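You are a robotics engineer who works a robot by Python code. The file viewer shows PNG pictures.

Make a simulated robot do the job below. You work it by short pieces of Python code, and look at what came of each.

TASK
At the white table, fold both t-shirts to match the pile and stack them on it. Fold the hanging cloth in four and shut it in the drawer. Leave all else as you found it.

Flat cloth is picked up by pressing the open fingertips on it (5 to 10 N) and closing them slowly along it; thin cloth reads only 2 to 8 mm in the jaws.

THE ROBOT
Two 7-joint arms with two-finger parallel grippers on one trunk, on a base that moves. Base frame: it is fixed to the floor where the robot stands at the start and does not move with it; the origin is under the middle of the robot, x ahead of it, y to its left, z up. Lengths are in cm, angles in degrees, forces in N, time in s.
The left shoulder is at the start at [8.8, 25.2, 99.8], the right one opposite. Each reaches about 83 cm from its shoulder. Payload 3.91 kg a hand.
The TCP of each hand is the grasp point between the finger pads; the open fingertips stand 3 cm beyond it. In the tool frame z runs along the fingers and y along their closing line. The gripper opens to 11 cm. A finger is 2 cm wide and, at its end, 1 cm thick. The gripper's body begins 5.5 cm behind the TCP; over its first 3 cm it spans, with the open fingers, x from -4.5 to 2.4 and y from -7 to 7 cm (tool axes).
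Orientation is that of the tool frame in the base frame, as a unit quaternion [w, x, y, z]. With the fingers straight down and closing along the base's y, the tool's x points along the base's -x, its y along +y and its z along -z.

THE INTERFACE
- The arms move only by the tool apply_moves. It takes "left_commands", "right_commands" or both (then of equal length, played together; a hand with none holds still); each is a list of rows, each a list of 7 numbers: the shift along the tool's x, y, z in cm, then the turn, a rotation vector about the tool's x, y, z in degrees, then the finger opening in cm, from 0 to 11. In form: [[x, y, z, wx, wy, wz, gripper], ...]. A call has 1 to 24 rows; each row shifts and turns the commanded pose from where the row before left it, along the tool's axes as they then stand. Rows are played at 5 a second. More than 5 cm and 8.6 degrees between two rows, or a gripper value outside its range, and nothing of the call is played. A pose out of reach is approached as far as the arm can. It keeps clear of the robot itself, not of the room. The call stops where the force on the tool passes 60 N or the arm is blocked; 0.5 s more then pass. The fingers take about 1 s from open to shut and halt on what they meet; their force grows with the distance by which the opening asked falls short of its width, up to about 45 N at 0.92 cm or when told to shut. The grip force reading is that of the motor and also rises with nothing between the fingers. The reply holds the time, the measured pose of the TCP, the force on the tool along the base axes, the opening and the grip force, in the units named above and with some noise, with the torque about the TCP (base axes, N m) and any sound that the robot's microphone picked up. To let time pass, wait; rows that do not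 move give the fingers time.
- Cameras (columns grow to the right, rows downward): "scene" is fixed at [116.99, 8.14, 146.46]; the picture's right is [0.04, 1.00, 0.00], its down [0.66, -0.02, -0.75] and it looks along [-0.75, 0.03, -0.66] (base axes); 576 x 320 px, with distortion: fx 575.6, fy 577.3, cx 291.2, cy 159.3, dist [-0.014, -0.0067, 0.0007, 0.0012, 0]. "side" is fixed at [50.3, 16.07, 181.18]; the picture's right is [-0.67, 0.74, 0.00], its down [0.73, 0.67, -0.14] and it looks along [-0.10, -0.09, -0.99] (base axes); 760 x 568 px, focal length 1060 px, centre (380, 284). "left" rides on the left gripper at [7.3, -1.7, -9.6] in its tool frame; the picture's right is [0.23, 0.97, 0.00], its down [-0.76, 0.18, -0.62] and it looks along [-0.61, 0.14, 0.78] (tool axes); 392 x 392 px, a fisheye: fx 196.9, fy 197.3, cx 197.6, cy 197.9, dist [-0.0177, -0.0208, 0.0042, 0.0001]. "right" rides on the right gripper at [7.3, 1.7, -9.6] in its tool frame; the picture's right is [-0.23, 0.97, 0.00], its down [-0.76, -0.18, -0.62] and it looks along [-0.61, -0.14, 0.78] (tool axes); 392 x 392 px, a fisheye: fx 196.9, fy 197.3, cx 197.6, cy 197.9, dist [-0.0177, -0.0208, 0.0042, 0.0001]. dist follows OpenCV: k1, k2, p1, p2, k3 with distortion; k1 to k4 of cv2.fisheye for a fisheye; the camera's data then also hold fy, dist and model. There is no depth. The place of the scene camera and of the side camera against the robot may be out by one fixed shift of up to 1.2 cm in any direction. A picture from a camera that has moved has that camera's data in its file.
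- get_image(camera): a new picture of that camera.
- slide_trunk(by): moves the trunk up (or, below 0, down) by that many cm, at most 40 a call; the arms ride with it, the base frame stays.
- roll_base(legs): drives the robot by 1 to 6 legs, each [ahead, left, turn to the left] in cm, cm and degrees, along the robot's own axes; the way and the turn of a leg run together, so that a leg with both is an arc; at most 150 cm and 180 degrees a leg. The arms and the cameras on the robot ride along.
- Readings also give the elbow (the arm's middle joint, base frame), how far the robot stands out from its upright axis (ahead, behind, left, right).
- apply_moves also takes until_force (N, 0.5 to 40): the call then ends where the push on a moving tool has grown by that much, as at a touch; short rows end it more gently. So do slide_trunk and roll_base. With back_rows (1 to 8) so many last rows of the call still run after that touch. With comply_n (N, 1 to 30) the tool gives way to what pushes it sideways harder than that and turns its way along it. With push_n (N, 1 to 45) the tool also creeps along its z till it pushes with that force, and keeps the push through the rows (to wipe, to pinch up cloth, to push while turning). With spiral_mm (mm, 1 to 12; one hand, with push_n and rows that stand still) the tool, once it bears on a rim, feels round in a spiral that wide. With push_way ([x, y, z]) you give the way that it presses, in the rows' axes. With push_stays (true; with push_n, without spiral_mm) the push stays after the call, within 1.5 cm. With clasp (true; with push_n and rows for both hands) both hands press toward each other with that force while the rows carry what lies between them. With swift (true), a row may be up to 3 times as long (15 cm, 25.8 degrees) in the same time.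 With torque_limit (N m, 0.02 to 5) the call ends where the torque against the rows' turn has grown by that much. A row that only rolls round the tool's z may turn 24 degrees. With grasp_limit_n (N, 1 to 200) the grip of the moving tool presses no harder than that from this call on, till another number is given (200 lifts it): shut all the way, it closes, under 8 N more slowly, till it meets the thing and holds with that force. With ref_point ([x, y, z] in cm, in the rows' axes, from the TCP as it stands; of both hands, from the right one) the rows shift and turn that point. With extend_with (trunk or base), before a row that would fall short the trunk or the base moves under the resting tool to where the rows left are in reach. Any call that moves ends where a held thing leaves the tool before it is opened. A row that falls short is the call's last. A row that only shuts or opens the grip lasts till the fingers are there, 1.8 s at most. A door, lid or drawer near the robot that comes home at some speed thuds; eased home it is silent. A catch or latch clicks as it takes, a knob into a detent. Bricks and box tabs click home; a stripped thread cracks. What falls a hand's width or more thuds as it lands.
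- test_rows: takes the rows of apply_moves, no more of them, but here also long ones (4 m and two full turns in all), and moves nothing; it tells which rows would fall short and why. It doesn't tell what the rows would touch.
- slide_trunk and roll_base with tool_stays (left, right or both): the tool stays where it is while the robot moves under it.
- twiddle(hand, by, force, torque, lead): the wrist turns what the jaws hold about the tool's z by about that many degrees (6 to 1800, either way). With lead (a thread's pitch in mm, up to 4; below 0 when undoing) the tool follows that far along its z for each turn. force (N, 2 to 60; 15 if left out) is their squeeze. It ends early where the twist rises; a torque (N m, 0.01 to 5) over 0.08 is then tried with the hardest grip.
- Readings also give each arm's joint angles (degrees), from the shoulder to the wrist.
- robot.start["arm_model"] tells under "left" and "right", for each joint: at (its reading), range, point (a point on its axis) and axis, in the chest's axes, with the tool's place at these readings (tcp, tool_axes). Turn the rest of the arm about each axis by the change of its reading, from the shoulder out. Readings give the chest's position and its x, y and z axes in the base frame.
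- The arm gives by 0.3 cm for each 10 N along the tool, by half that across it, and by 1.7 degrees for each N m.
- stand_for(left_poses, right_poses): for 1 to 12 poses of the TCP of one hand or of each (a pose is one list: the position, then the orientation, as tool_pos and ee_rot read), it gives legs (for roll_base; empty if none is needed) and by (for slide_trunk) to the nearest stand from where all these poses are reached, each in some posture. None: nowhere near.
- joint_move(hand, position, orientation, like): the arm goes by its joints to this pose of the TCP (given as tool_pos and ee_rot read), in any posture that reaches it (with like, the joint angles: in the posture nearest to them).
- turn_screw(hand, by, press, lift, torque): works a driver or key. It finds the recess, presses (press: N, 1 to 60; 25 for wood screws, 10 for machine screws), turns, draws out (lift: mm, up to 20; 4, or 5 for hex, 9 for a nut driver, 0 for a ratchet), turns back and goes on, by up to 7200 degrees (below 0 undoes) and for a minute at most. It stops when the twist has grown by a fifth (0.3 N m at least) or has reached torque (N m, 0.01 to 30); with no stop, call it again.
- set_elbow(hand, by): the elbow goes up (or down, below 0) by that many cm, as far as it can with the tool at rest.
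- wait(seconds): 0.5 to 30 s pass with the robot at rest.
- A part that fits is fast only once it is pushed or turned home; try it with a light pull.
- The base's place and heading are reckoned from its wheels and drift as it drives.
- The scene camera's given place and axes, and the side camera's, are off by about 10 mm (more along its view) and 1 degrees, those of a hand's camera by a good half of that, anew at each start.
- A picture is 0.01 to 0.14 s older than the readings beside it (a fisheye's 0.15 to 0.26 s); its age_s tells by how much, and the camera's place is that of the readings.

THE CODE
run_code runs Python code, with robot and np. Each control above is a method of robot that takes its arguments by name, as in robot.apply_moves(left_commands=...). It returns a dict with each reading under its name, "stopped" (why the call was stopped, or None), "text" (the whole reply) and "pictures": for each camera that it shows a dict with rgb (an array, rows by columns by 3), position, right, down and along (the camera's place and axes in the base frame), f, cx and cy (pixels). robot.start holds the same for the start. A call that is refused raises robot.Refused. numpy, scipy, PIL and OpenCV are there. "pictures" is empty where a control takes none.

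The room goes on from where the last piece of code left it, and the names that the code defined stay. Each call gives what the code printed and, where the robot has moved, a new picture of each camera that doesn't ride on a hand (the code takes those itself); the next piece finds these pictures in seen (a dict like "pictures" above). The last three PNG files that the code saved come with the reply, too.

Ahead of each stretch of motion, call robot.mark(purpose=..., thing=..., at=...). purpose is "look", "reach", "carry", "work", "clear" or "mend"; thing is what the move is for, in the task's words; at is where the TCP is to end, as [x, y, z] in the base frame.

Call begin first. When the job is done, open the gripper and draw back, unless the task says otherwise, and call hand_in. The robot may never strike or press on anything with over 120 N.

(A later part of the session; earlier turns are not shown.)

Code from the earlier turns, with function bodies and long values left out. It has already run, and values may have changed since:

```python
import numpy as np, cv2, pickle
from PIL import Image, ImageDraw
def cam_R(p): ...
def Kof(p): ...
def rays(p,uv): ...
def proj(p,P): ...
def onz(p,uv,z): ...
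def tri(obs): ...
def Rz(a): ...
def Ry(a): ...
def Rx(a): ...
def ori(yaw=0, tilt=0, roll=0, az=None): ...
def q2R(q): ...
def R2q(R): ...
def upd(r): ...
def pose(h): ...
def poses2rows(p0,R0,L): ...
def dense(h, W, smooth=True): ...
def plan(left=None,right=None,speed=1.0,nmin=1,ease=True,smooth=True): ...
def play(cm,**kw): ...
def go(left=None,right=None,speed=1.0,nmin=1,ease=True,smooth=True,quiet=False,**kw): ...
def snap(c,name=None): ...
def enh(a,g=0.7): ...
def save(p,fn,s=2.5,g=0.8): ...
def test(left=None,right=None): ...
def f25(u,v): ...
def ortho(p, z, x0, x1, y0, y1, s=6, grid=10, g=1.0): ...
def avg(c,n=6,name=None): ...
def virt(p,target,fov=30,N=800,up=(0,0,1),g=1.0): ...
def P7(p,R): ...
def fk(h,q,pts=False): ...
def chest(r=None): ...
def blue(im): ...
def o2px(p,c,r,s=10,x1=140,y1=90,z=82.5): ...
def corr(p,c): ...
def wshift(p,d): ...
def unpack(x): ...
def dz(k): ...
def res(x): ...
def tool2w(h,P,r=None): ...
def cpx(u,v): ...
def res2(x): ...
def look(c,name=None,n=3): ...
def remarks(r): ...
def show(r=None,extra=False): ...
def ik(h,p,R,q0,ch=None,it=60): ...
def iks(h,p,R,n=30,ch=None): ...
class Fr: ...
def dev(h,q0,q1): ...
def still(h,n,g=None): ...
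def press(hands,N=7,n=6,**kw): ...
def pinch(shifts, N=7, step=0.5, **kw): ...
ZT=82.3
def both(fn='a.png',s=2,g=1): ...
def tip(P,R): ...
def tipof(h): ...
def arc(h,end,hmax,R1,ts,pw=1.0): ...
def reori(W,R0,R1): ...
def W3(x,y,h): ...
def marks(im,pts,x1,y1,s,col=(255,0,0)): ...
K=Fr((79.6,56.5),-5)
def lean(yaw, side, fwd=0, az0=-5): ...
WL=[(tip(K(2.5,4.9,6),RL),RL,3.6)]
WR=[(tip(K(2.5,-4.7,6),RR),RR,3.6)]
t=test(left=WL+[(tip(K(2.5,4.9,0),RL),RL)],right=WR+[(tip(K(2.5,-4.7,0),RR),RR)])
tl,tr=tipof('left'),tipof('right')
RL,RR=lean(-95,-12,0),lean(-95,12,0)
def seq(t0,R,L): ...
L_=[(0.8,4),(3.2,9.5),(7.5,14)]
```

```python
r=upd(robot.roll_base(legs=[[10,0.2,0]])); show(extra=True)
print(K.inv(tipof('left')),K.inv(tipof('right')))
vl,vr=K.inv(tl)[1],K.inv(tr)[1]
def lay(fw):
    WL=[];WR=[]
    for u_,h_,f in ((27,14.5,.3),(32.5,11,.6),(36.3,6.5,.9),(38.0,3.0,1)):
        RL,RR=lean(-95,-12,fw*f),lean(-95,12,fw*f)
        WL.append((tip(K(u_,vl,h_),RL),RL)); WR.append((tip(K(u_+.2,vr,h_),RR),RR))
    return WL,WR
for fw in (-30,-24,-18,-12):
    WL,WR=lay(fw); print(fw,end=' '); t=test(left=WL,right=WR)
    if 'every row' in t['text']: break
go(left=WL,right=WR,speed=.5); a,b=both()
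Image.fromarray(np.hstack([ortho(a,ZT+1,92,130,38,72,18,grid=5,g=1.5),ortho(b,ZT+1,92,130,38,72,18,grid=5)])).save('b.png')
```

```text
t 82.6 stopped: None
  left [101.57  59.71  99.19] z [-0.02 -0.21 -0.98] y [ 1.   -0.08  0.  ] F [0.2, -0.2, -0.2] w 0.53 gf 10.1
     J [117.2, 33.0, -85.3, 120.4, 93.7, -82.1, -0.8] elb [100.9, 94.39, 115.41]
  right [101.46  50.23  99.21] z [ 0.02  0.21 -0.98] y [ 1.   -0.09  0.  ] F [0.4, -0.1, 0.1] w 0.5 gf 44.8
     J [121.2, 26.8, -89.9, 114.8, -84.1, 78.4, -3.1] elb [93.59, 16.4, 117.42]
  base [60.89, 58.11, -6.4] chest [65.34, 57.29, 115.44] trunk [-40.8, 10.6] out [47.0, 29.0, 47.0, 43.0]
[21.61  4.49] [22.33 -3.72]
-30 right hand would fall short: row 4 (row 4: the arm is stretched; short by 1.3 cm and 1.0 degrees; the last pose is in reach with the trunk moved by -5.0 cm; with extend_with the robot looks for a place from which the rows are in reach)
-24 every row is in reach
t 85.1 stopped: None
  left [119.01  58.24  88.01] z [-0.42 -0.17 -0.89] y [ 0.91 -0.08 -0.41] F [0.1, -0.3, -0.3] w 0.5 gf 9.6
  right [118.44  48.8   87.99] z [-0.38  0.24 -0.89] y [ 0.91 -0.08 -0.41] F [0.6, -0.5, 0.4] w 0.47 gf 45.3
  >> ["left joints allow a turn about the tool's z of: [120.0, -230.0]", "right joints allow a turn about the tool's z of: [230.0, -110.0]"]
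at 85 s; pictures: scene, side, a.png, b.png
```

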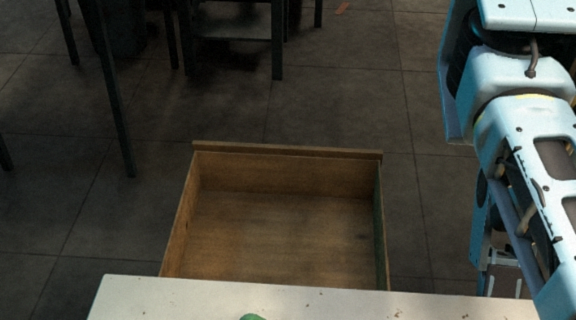

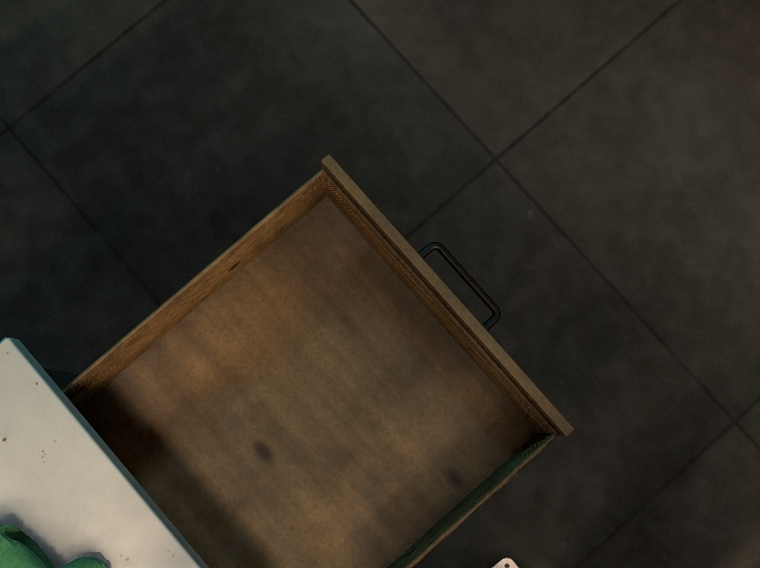

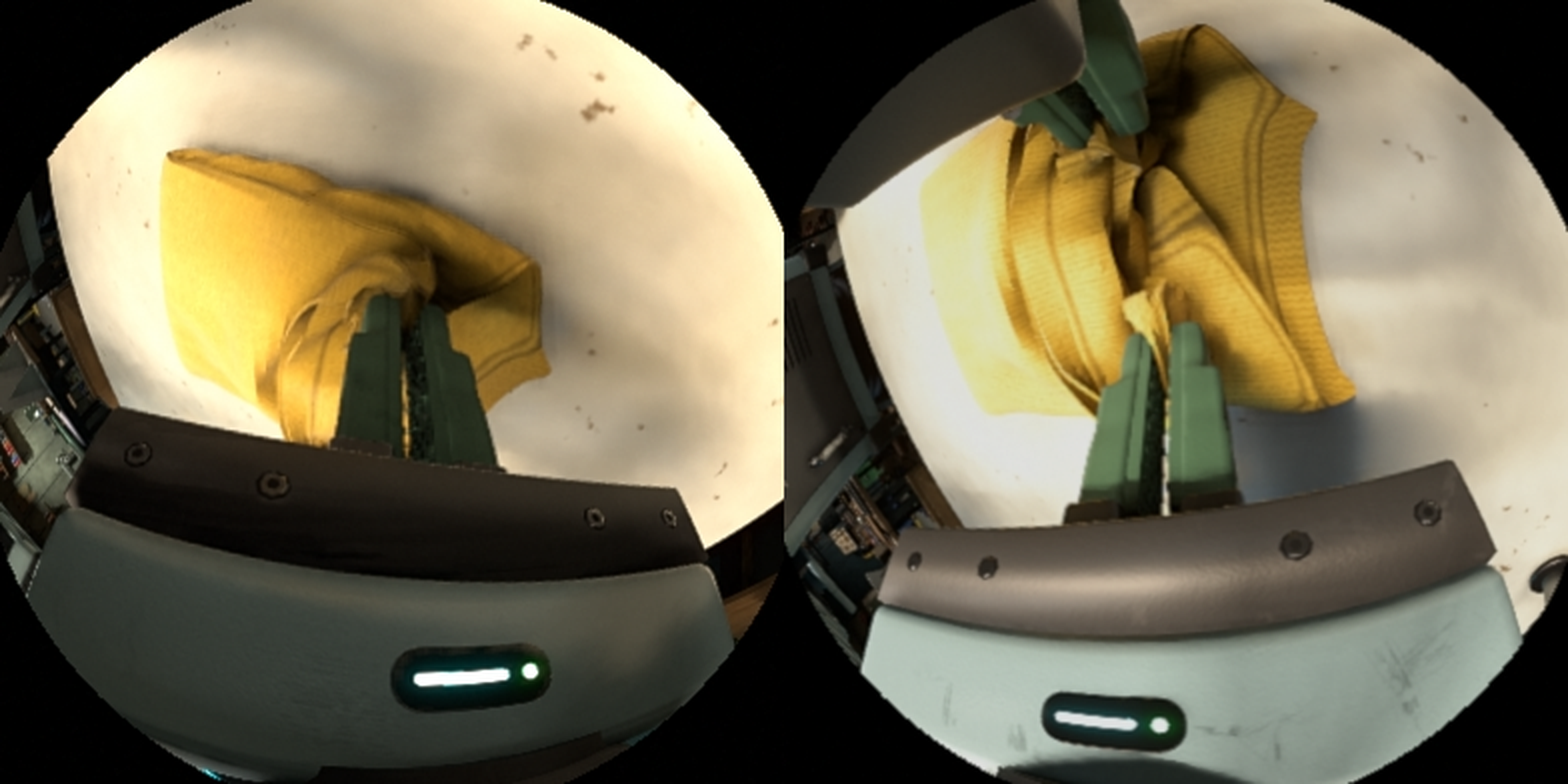

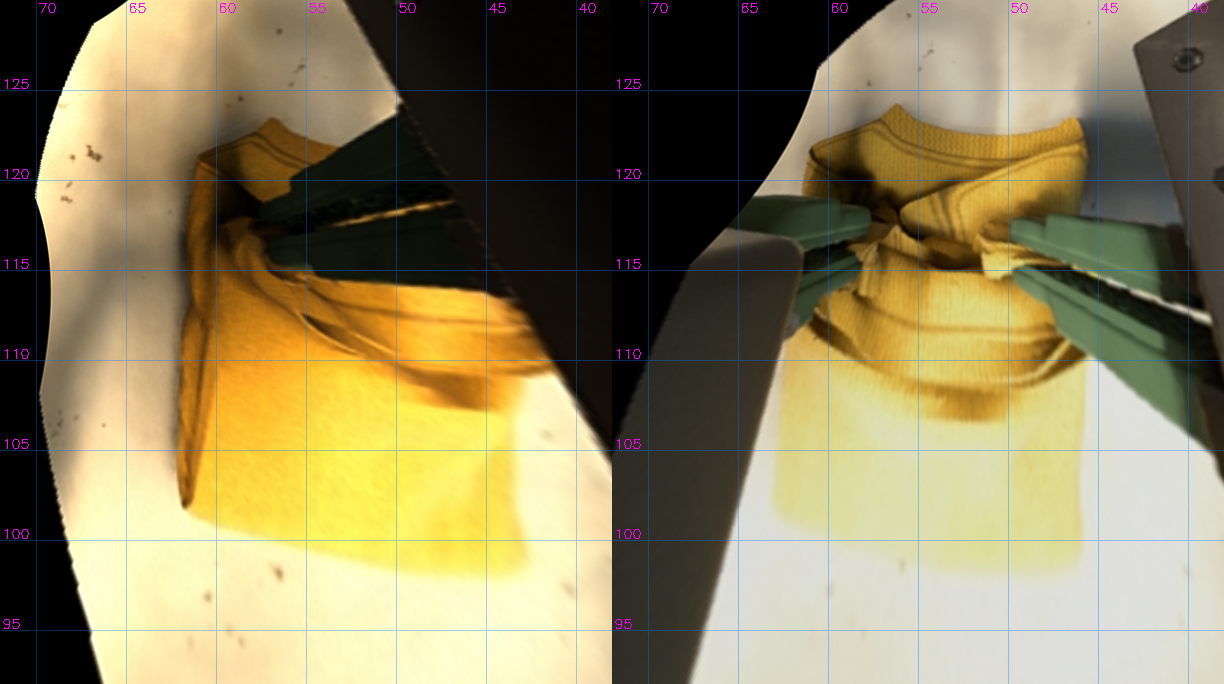

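```python
robot.mark(purpose="clear",thing="yellow t-shirt",at=list(K(25,20,22)))
def two(L):
    WL=[];WR=[]
    for u_,h_,fw,g in L:
        RL,RR=lean(-95,-12,fw),lean(-95,12,fw)
        WL.append((tip(K(u_,vl,h_),RL),RL,g)); WR.append((tip(K(u_+.2,vr,h_),RR),RR,g))
    return WL,WR
WL,WR=two([(38.3,3.1,-23,1.2),(39,3.3,-21,2.2),(42,3.8,-12,2.2),(44.5,6,-2,2.5)])
WL2=[(K(38,14,17),ori(-95),4),(K(28,22,24),ori(-95),4)]; WR2=[(K(36,-7,17),ori(-95),4),(K(26,-8,22),ori(-100),4)]
t=test(left=WL+WL2,right=WR+WR2)
if 'every row' in t['text']:
    go(left=WL[:2],right=WR[:2],nmin=4,ease=False,quiet=True)
    go(left=WL[2:]+WL2,right=WR[2:]+WR2,speed=.7); a,b=both()
    Image.fromarray(np.hstack([ortho(a,ZT+1.5,92,130,38,72,18,grid=5,g=1.5),ortho(b,ZT+1.5,92,130,38,72,18,grid=5)])).save('b.png')
```

```text
every row is in reach
t 90.1 stopped: None
  left [109.37  76.02 106.28] z [-0. -0. -1.] y [ 1.   -0.08 -0.  ] F [0.2, -0.3, 0.0] w 4.09 gf 0.1
  right [104.76  46.34 104.34] z [ 0.01 -0.   -1.  ] y [ 0.99 -0.17  0.01] F [0.4, -0.1, 0.2] w 4.09 gf 0.1
  >> ["left joints allow a turn about the tool's z of: [140.0, -200.0]", "right joints allow a turn about the tool's z of: [200.0, -160.0]"]
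at 90 s; pictures: scene, side, a.png, b.png
```

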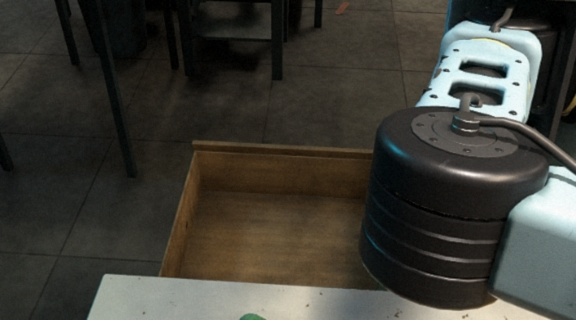

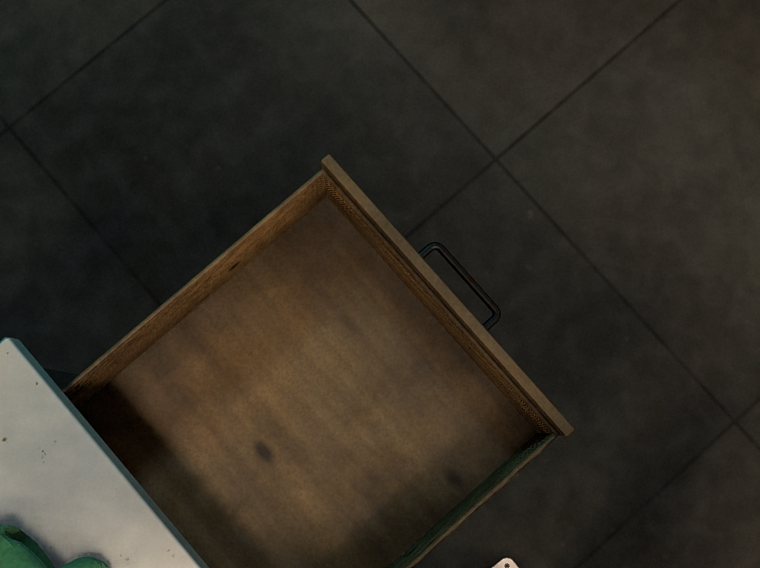

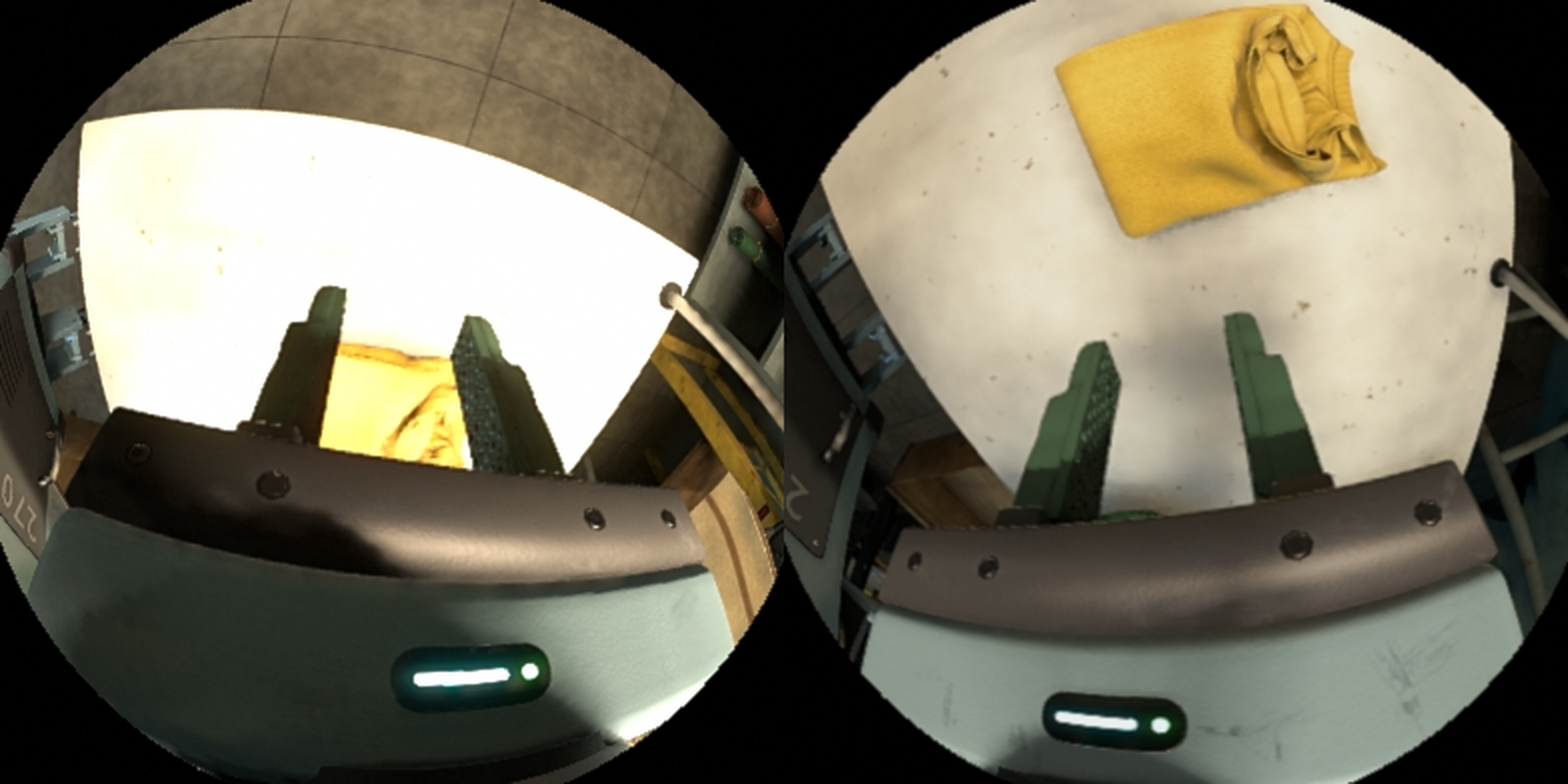

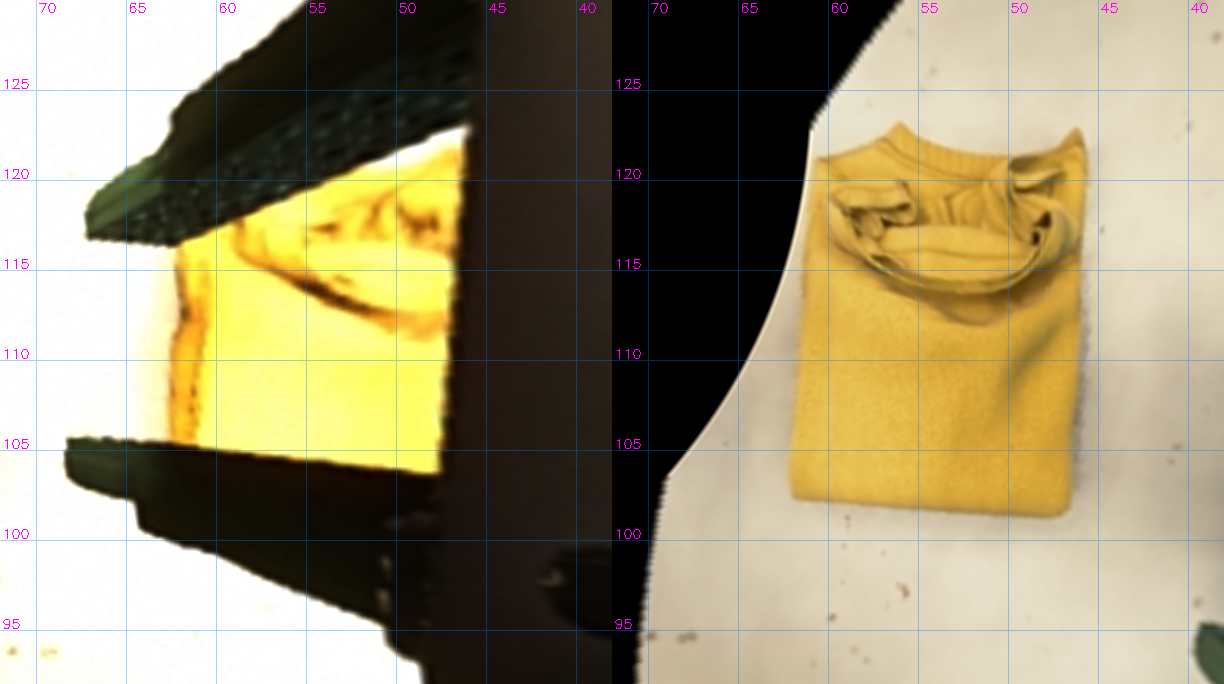

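```python
robot.mark(purpose="work",thing="yellow t-shirt, smooth the hem flat",at=list(K(42,0,5)))
Rs=lean(-185,0,15)
WR=[(tip(K(27,-3,10),lean(-145,0,8)),lean(-145,0,8),5),(tip(K(29.5,0,3.4),Rs),Rs,6),(tip(K(34,0,2.9),Rs),Rs,6),(tip(K(42,0,2.4),Rs),Rs,6),(tip(K(43,0,6),Rs),Rs,6)]
R2_=lean(-230,0,15); R3_=lean(-275,0,22)
WR2=[(tip(K(33,0,13),R2_),R2_,6),(tip(K(22,0,10),R3_),R3_,5.5)]
t=test(right=WR+WR2+[(tip(K(23,0,.7),R3_),R3_)])
if 'every row' in t['text']:
    go(right=WR[:2]); go(right=WR[2:],speed=.35); go(right=WR2); show(extra=True); a,b=both()
    Image.fromarray(np.hstack([ortho(a,ZT+1.5,92,130,38,72,18,grid=5,g=1.5),ortho(b,ZT+1.5,92,130,38,72,18,grid=5)])).save('b.png')
```

```text
right hand would fall short: row 7, 8 (row 7: joint 6, 7 at its end (1 is at the shoulder); short by 1.9 cm and 7.0 degrees; another posture of the arm reaches the last pose; with extend_with the robot looks for a place from which the rows are in reach)
at 90 s; pictures: scene, side
```

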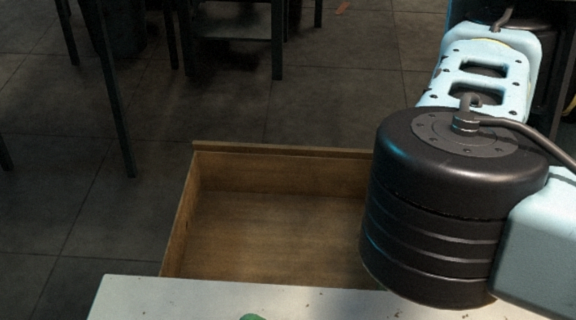

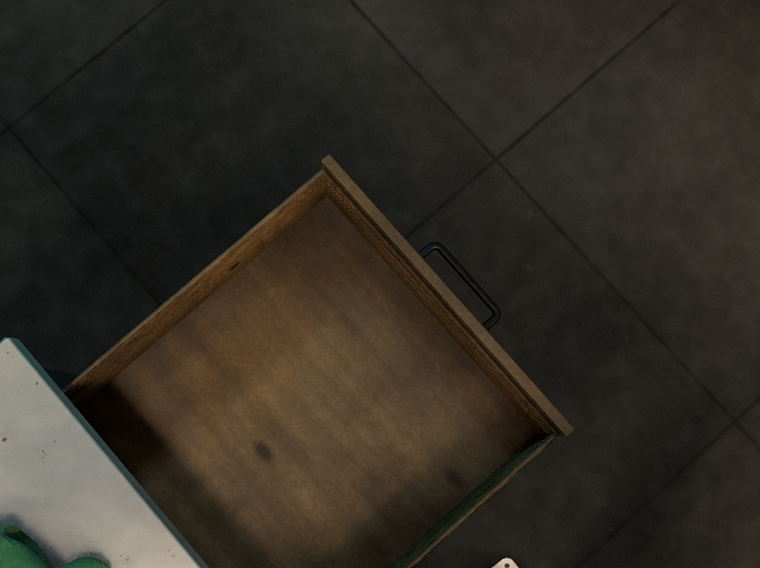

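```python
R2_=lean(-140,0,15); R3_=lean(-95,0,22)
WR2=[(tip(K(33,0,13),R2_),R2_,6),(tip(K(22,0,10),R3_),R3_,5.5)]
t=test(right=WR+WR2+[(tip(K(23,0,.7),R3_),R3_)])
if 'every row' in t['text']:
    go(right=WR[:2],quiet=True); go(right=WR[2:],speed=.35,quiet=True)
    robot.mark(purpose="reach",thing="folded yellow t-shirt",at=list(K(22,0,4)))
    go(right=WR2); show(extra=True); a,b=both()
    Image.fromarray(np.hstack([ortho(a,ZT+1.5,92,130,38,72,18,grid=5,g=1.5),ortho(b,ZT+1.5,92,130,38,72,18,grid=5)])).save('b.png')
```

```text
every row is in reach
t 98.5 stopped: None
  left [109.36  76.   106.29] z [-0. -0. -1.] y [ 1.   -0.09 -0.  ] F [0.0, 0.1, 0.1] w 4.09 gf 0.0
  right [100.35  54.71  95.06] z [ 0.38 -0.03 -0.93] y [ 0.92 -0.08  0.38] F [-0.7, 0.1, 0.6] w 5.67 gf 0.1
  >> ["right joints allow a turn about the tool's z of: [160.0, -200.0]"]
t 98.5 stopped: None
  left [109.36  76.   106.29] z [-0. -0. -1.] y [ 1.   -0.09 -0.  ] F [0.0, 0.1, 0.1] w 4.09 gf 0.0
     J [129.4, 50.0, -87.6, 110.5, 102.8, -98.7, -26.8] elb [95.41, 102.99, 120.0]
  right [100.35  54.71  95.06] z [ 0.38 -0.03 -0.93] y [ 0.92 -0.08  0.38] F [-0.7, 0.1, 0.6] w 5.67 gf 0.1
     J [131.5, 8.9, -106.2, 120.3, -104.8, 78.2, 22.4] elb [96.19, 26.2, 122.52]
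  base [60.93, 58.11, -6.4] chest [65.32, 57.31, 115.29] trunk [-40.8, 10.6] out [52.0, 29.0, 55.0, 35.0]
  >> ["right joints allow a turn about the tool's z of: [160.0, -200.0]"]
at 99 s; pictures: scene, side, a.png, b.png
```

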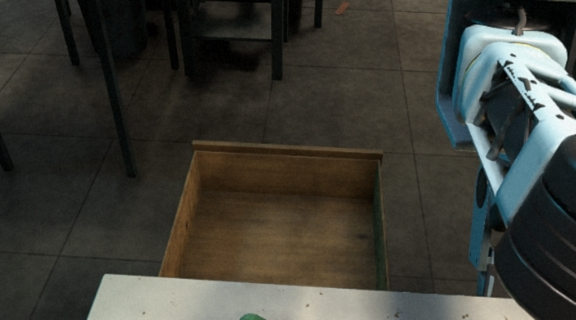

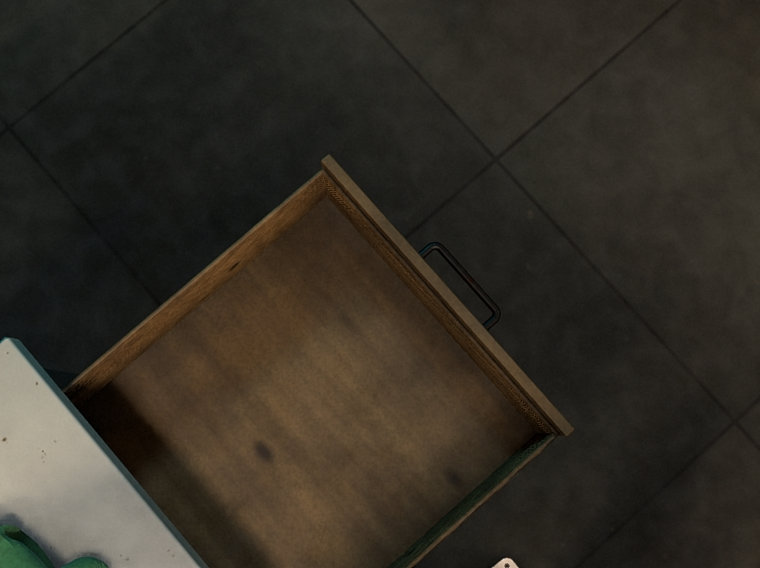

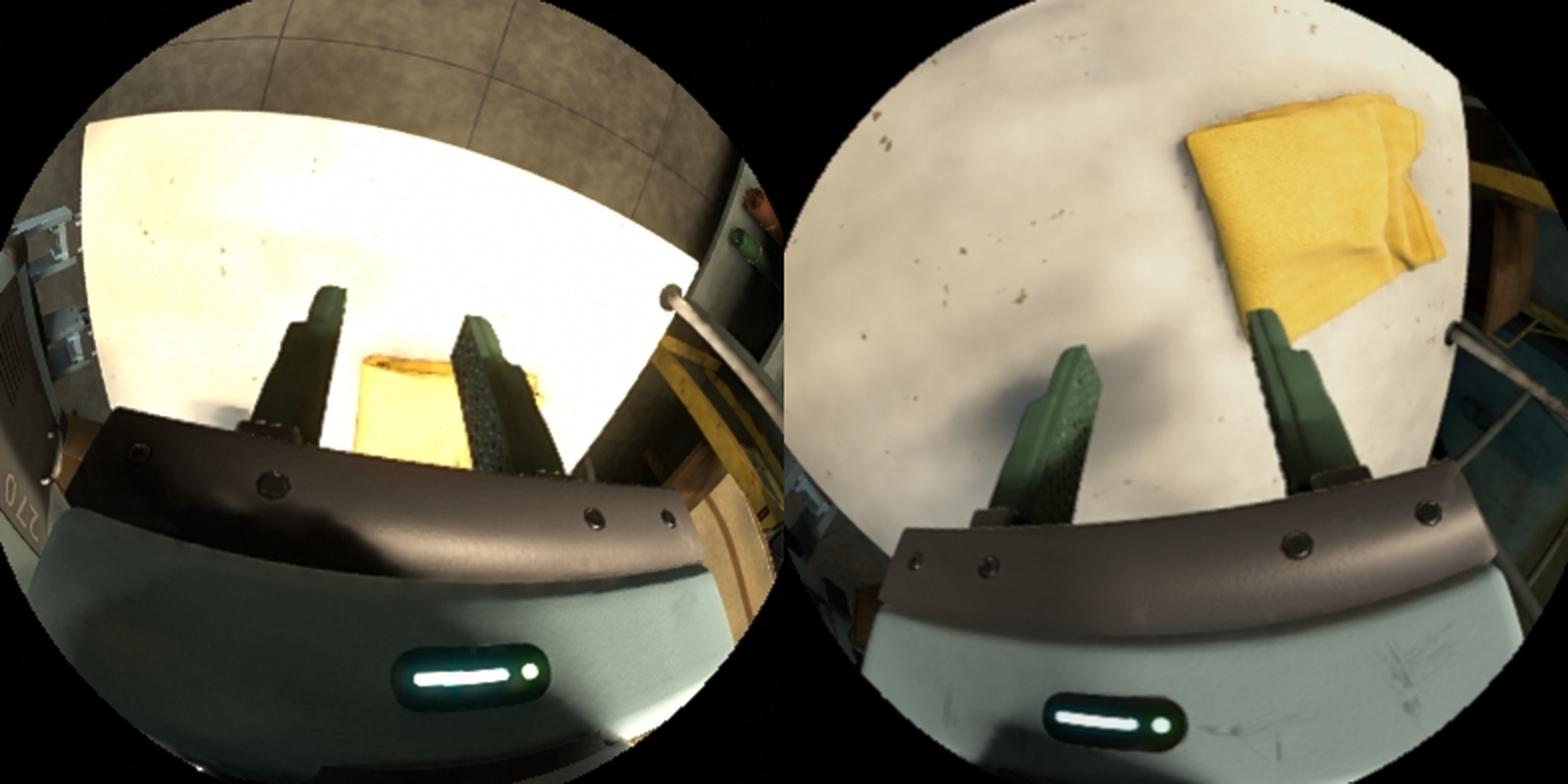

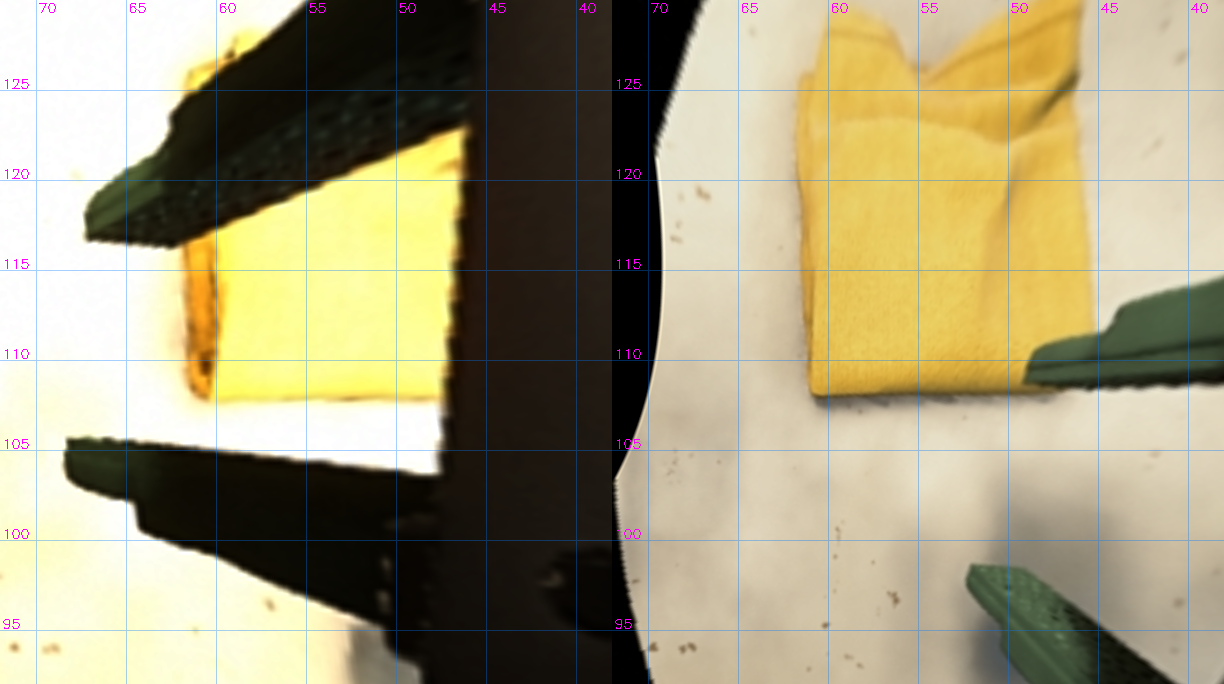

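```python
def ln(t,yaw=-90,az=0): return lean(yaw,0,t,az)
R10=ln(10)
WR=[(tip(W3(109.6,53.2,6),ln(14)),ln(14),5.0),(tip(W3(109.7,53.2,2.0),R10),R10,5.0)]
P_=Fr((108.8,-3.7),-3)
path=[(tip(W3(111,53,1),ln(25)),ln(25)),(tip(W3(120,53,14),ln(0)),ln(0)),(tip(W3(118,48,25),ln(0)),ln(0)),(tip(W3(112,25,30),ln(0,-180)),ln(0,-180)),(tip(P_(12,0,29),ln(10,-273,-3)),ln(10,-273,-3)),(tip(P_(17,0,23),ln(25,-273,-3)),ln(25,-273,-3)),(tip(P_(10,0,12),ln(45,-273,-3)),ln(45,-273,-3)),(tip(P_(3,0,5.5),ln(55,-273,-3)),ln(55,-273,-3))]
t=test(right=WR+path)
Image.fromarray(ortho(b,ZT+1.5,100,138,38,72,18,grid=5)).save('b.png')
```

```text
right hand would fall short: row 7, 8 (row 7: the arm is stretched; short by 3.5 cm and 10.0 degrees; another posture of the arm reaches the last pose; with extend_with the robot looks for a place from which the rows are in reach)
at 99 s; pictures: scene, side, b.png
```

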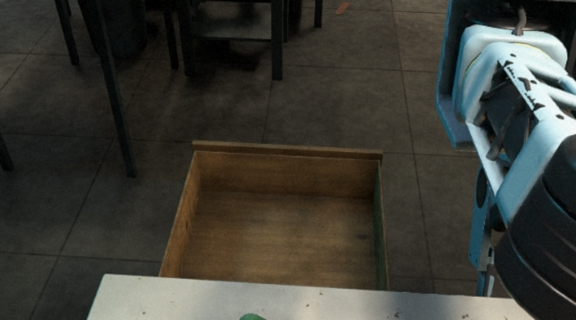

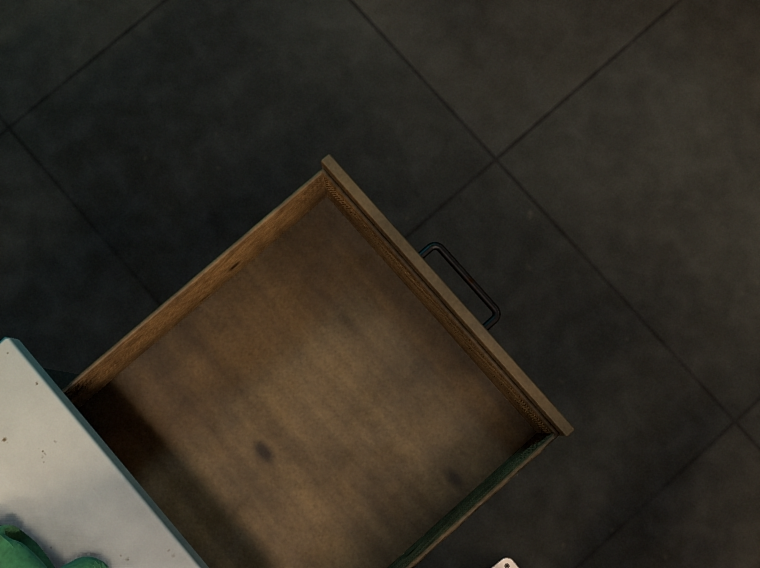

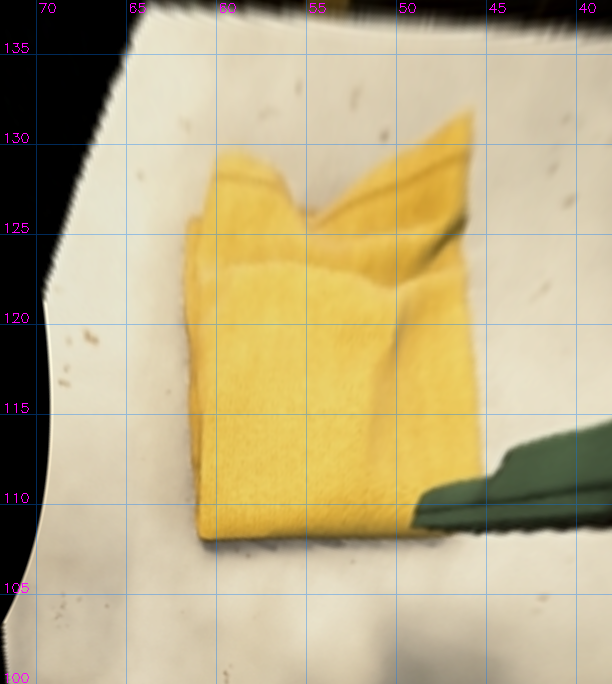

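```python
go(right=WR,speed=.6,quiet=True); press(['right'],6,8)
p,R=pose('right'); print('tips',tipof('right')-R[:,1]*2.5,tipof('right')+R[:,1]*2.5)
save(look('right'),'a.png',s=2,g=1)
```

```text
t 102.1 stopped: None
  left [109.34  75.99 106.29] z [-0. -0. -1.] y [ 1.   -0.09 -0.  ] F [0.0, 0.0, -0.2] w 4.09 gf 0.1
  right [109.43  53.14  86.14] z [ 0.17  0.   -0.98] y [ 0.98 -0.    0.17] F [-1.1, 0.1, 2.4] w 4.96 gf 0.0
  >> ["right joints allow a turn about the tool's z of: [210.0, -160.0]"]
tips [107.49  53.16  82.75] [112.42  53.14  83.62]
at 103 s; pictures: scene, side, a.png
```

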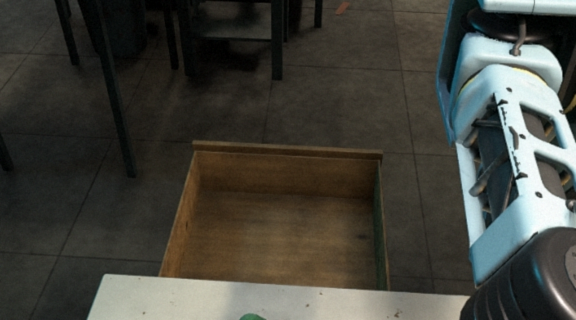

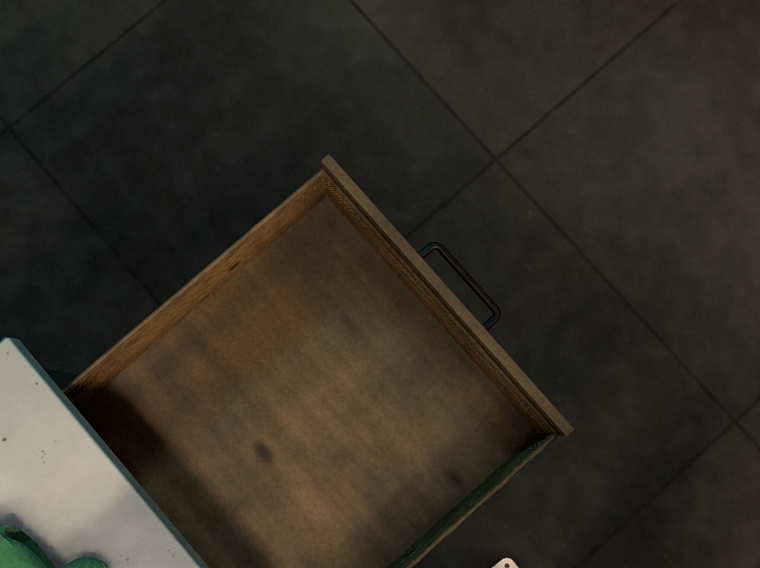

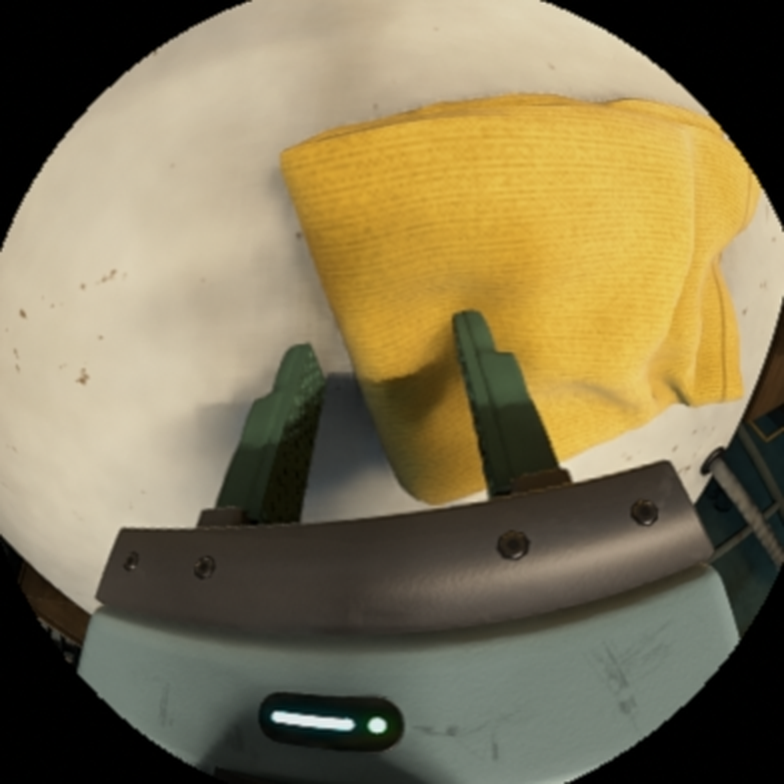

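```python
def scoop(h,far,mk,ws,H=1.1):
    # far fingertip (tool +y side) stays at 'far'; the near one slides along the table
    L=[]
    for w in ws:
        t=np.degrees(np.arcsin(min(.55,H/(w+.7)))); R=mk(t); sgn=np.sign(R[2,1])
        L.append((tip(far-sgn*R[:,1]*w/2,R),R,w))
    L+= [(L[-1][0],L[-1][1],g) for g in (0.8,0.,0.,0.)]
    return play({h+'_commands':poses2rows(*pose(h),L)})
r=scoop('right',np.array([112.4,53.15,83.5]),ln,[4.6,4.2,3.8,3.4,3.0,2.6,2.2,1.8,1.4]); show(r)
save(look('right'),'a.png',s=2,g=1)
```

```text
t 107.3 stopped: None
  left [109.33  75.99 106.29] z [-0. -0. -1.] y [ 1.   -0.09 -0.  ] F [0.4, 0.0, -0.1] w 4.09 gf 0.1
  right [110.29  53.17  85.96] z [ 0.53  0.   -0.85] y [0.85 0.   0.53] F [-0.2, -0.3, 5.6] w 0.78 gf 36.5
  >> ["right joints allow a turn about the tool's z of: [200.0, -140.0]"]
at 108 s; pictures: scene, side, a.png
```

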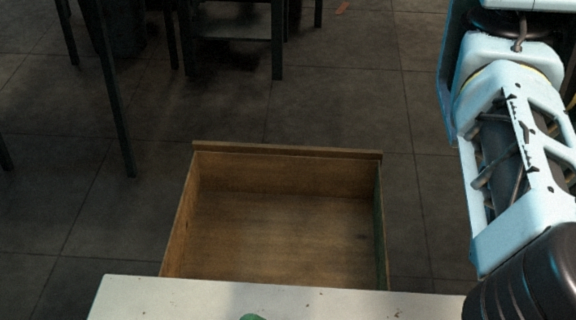

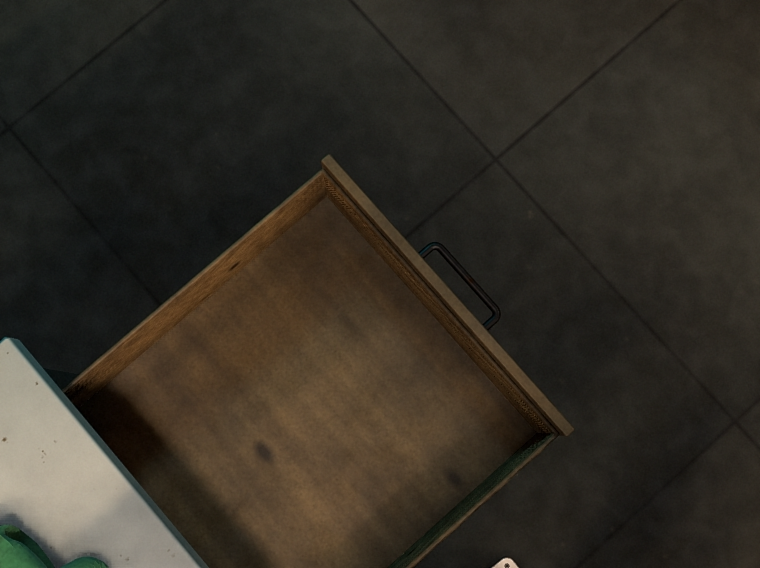

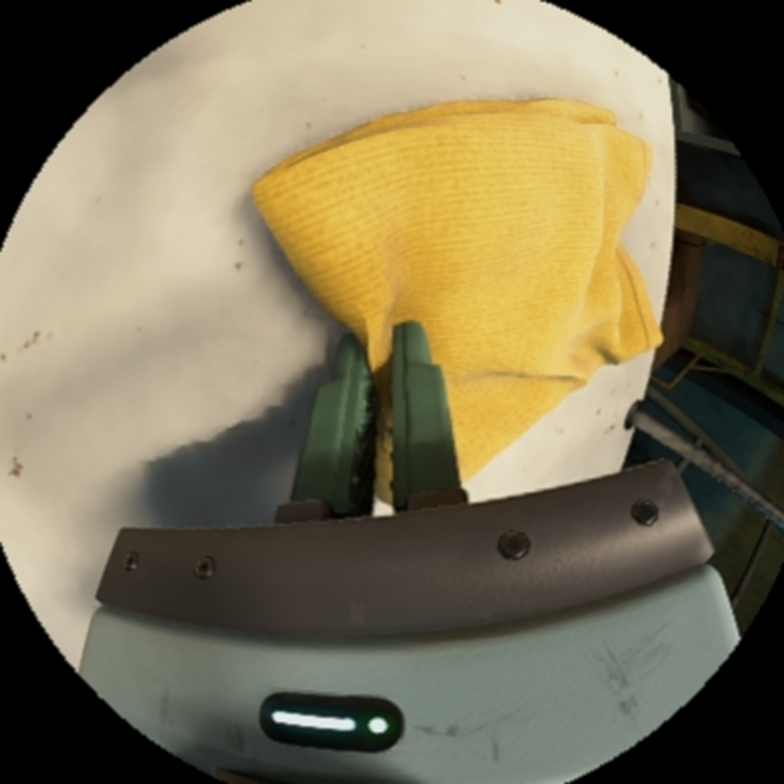

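```python
robot.mark(purpose="carry",thing="folded yellow t-shirt",at=[110,-3.8,90])
WR=[(tip(W3(112.5,53.1,6),ln(28)),ln(28)),(tip(W3(115,52.5,14),ln(14)),ln(14)),(tip(W3(116,49,24),ln(0)),ln(0))]
go(right=WR,speed=.5); a,b=both()
```

```text
t 111.2 stopped: None
  left [109.36  76.   106.28] z [-0. -0. -1.] y [ 1.   -0.09 -0.  ] F [0.1, 0.0, -0.1] w 4.09 gf 0.1
  right [115.99  48.97 108.99] z [-0.  0. -1.] y [ 1.   -0.01 -0.  ] F [0.0, -0.2, -0.5] w 0.74 gf 34.9
  >> ["right joints allow a turn about the tool's z of: [230.0, -130.0]"]
at 112 s; pictures: scene, side, a.png
```

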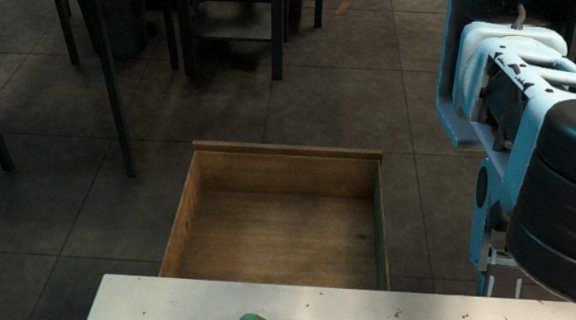

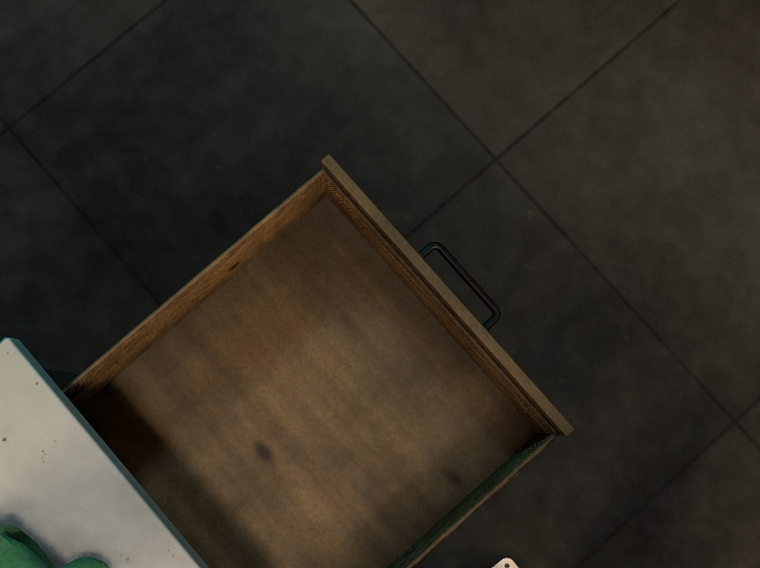

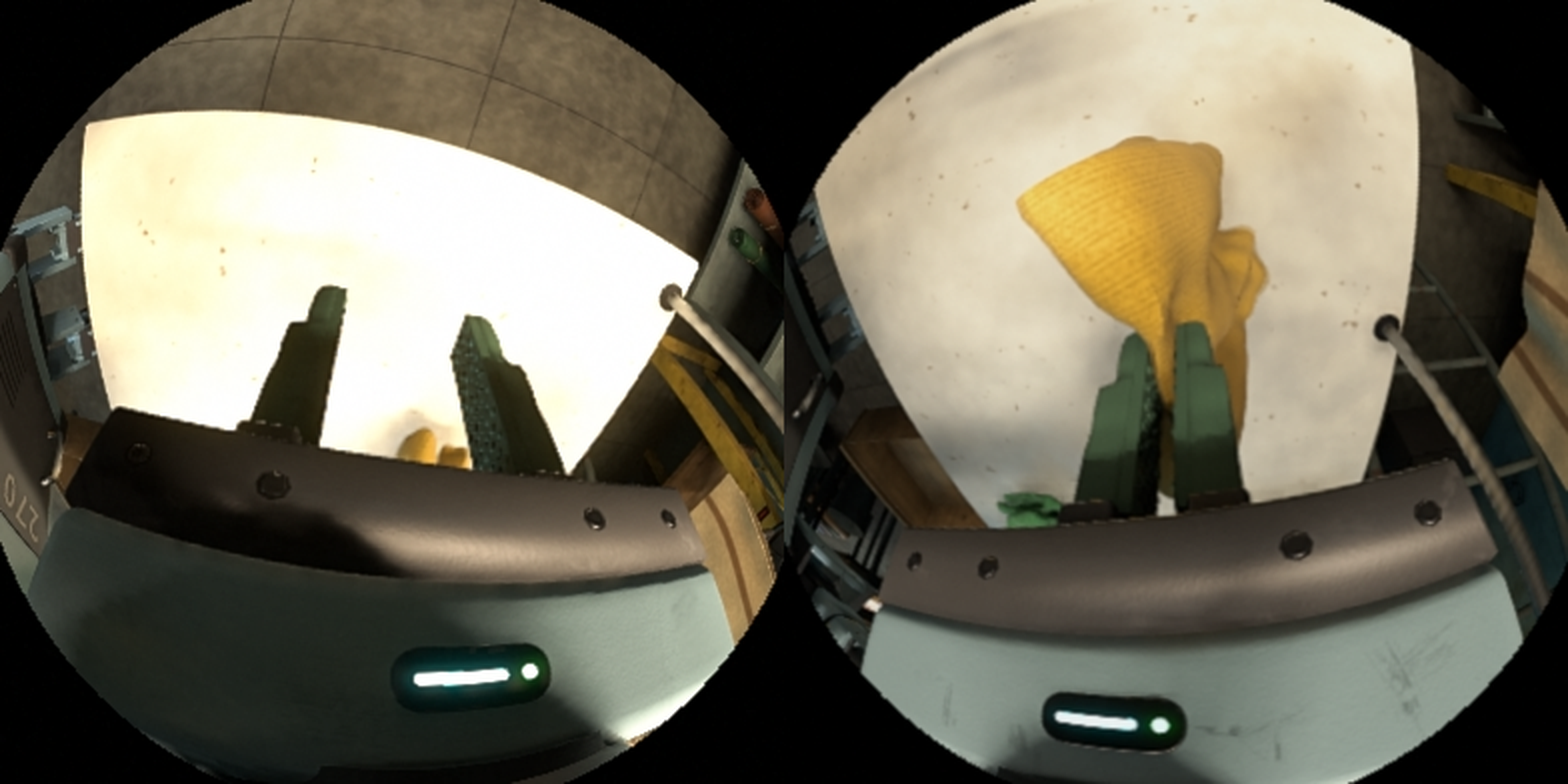

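```python
r=upd(robot.roll_base(legs=[[0.5,-8,0]])); show(extra=True)
Rh=ln(12,-273,-3)
WR=[(tip(W3(113,26,29),ln(0,-150)),ln(0,-150)),(tip(W3(115,10,29),ln(3,-215)),ln(3,-215)),(tip(P_(17,0,27),Rh),Rh)]
RLv=ori(-75,48,az=-75)
WL=[((104,62,108),ori(-85,24,az=-85),7),((100,45,104),RLv,9)]
pathP=[(tip(P_(19,0,22),ln(15,-273,-3)),ln(15,-273,-3)),(tip(P_(10,0,14),ln(40,-273,-3)),ln(40,-273,-3)),(tip(P_(3.8,0,5.2),ln(58,-273,-3)),ln(58,-273,-3))]
test(right=WR+pathP); t=test(right=WR,left=[(pose('left')[0],pose('left')[1])]+WL)
```

```text
t 114.4 stopped: None
  left [108.81  68.14 106.29] z [-0. -0. -1.] y [ 1.   -0.08 -0.  ] F [-0.1, 0.1, 0.1] w 4.09 gf 0.0
     J [129.3, 50.0, -87.7, 110.5, 102.7, -98.6, -26.8] elb [94.81, 95.21, 120.08]
  right [115.53  41.08 108.96] z [-0.  0. -1.] y [ 1.   -0.01 -0.  ] F [0.2, 0.0, -0.6] w 0.74 gf 34.7
     J [134.6, 9.4, -95.7, 69.3, -71.8, 94.1, -36.2] elb [95.09, 18.19, 124.81]
  base [60.47, 50.24, -6.1] chest [64.81, 49.29, 115.37] trunk [-40.8, 10.7] out [62.0, 29.0, 55.0, 35.0]
right hand would fall short: row 3, 4 (row 3: the arm is stretched; short by 2.6 cm and 8.0 degrees; another posture of the arm reaches the last pose; with extend_with the robot looks for a place from which the rows are in reach)
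right hand would fall short: row 3 (row 3: the arm is stretched; short by 2.6 cm and 8.0 degrees; no clear posture reaches the last pose from here; it does with the base 10.0 cm ahead and 0.0 to the left; it does with the tool turned by [-2.0, -30.0, 0.0] degrees about the base axes; with extend_with the robot looks for a place from which the rows are in reach)
at 115 s; pictures: scene, side
```

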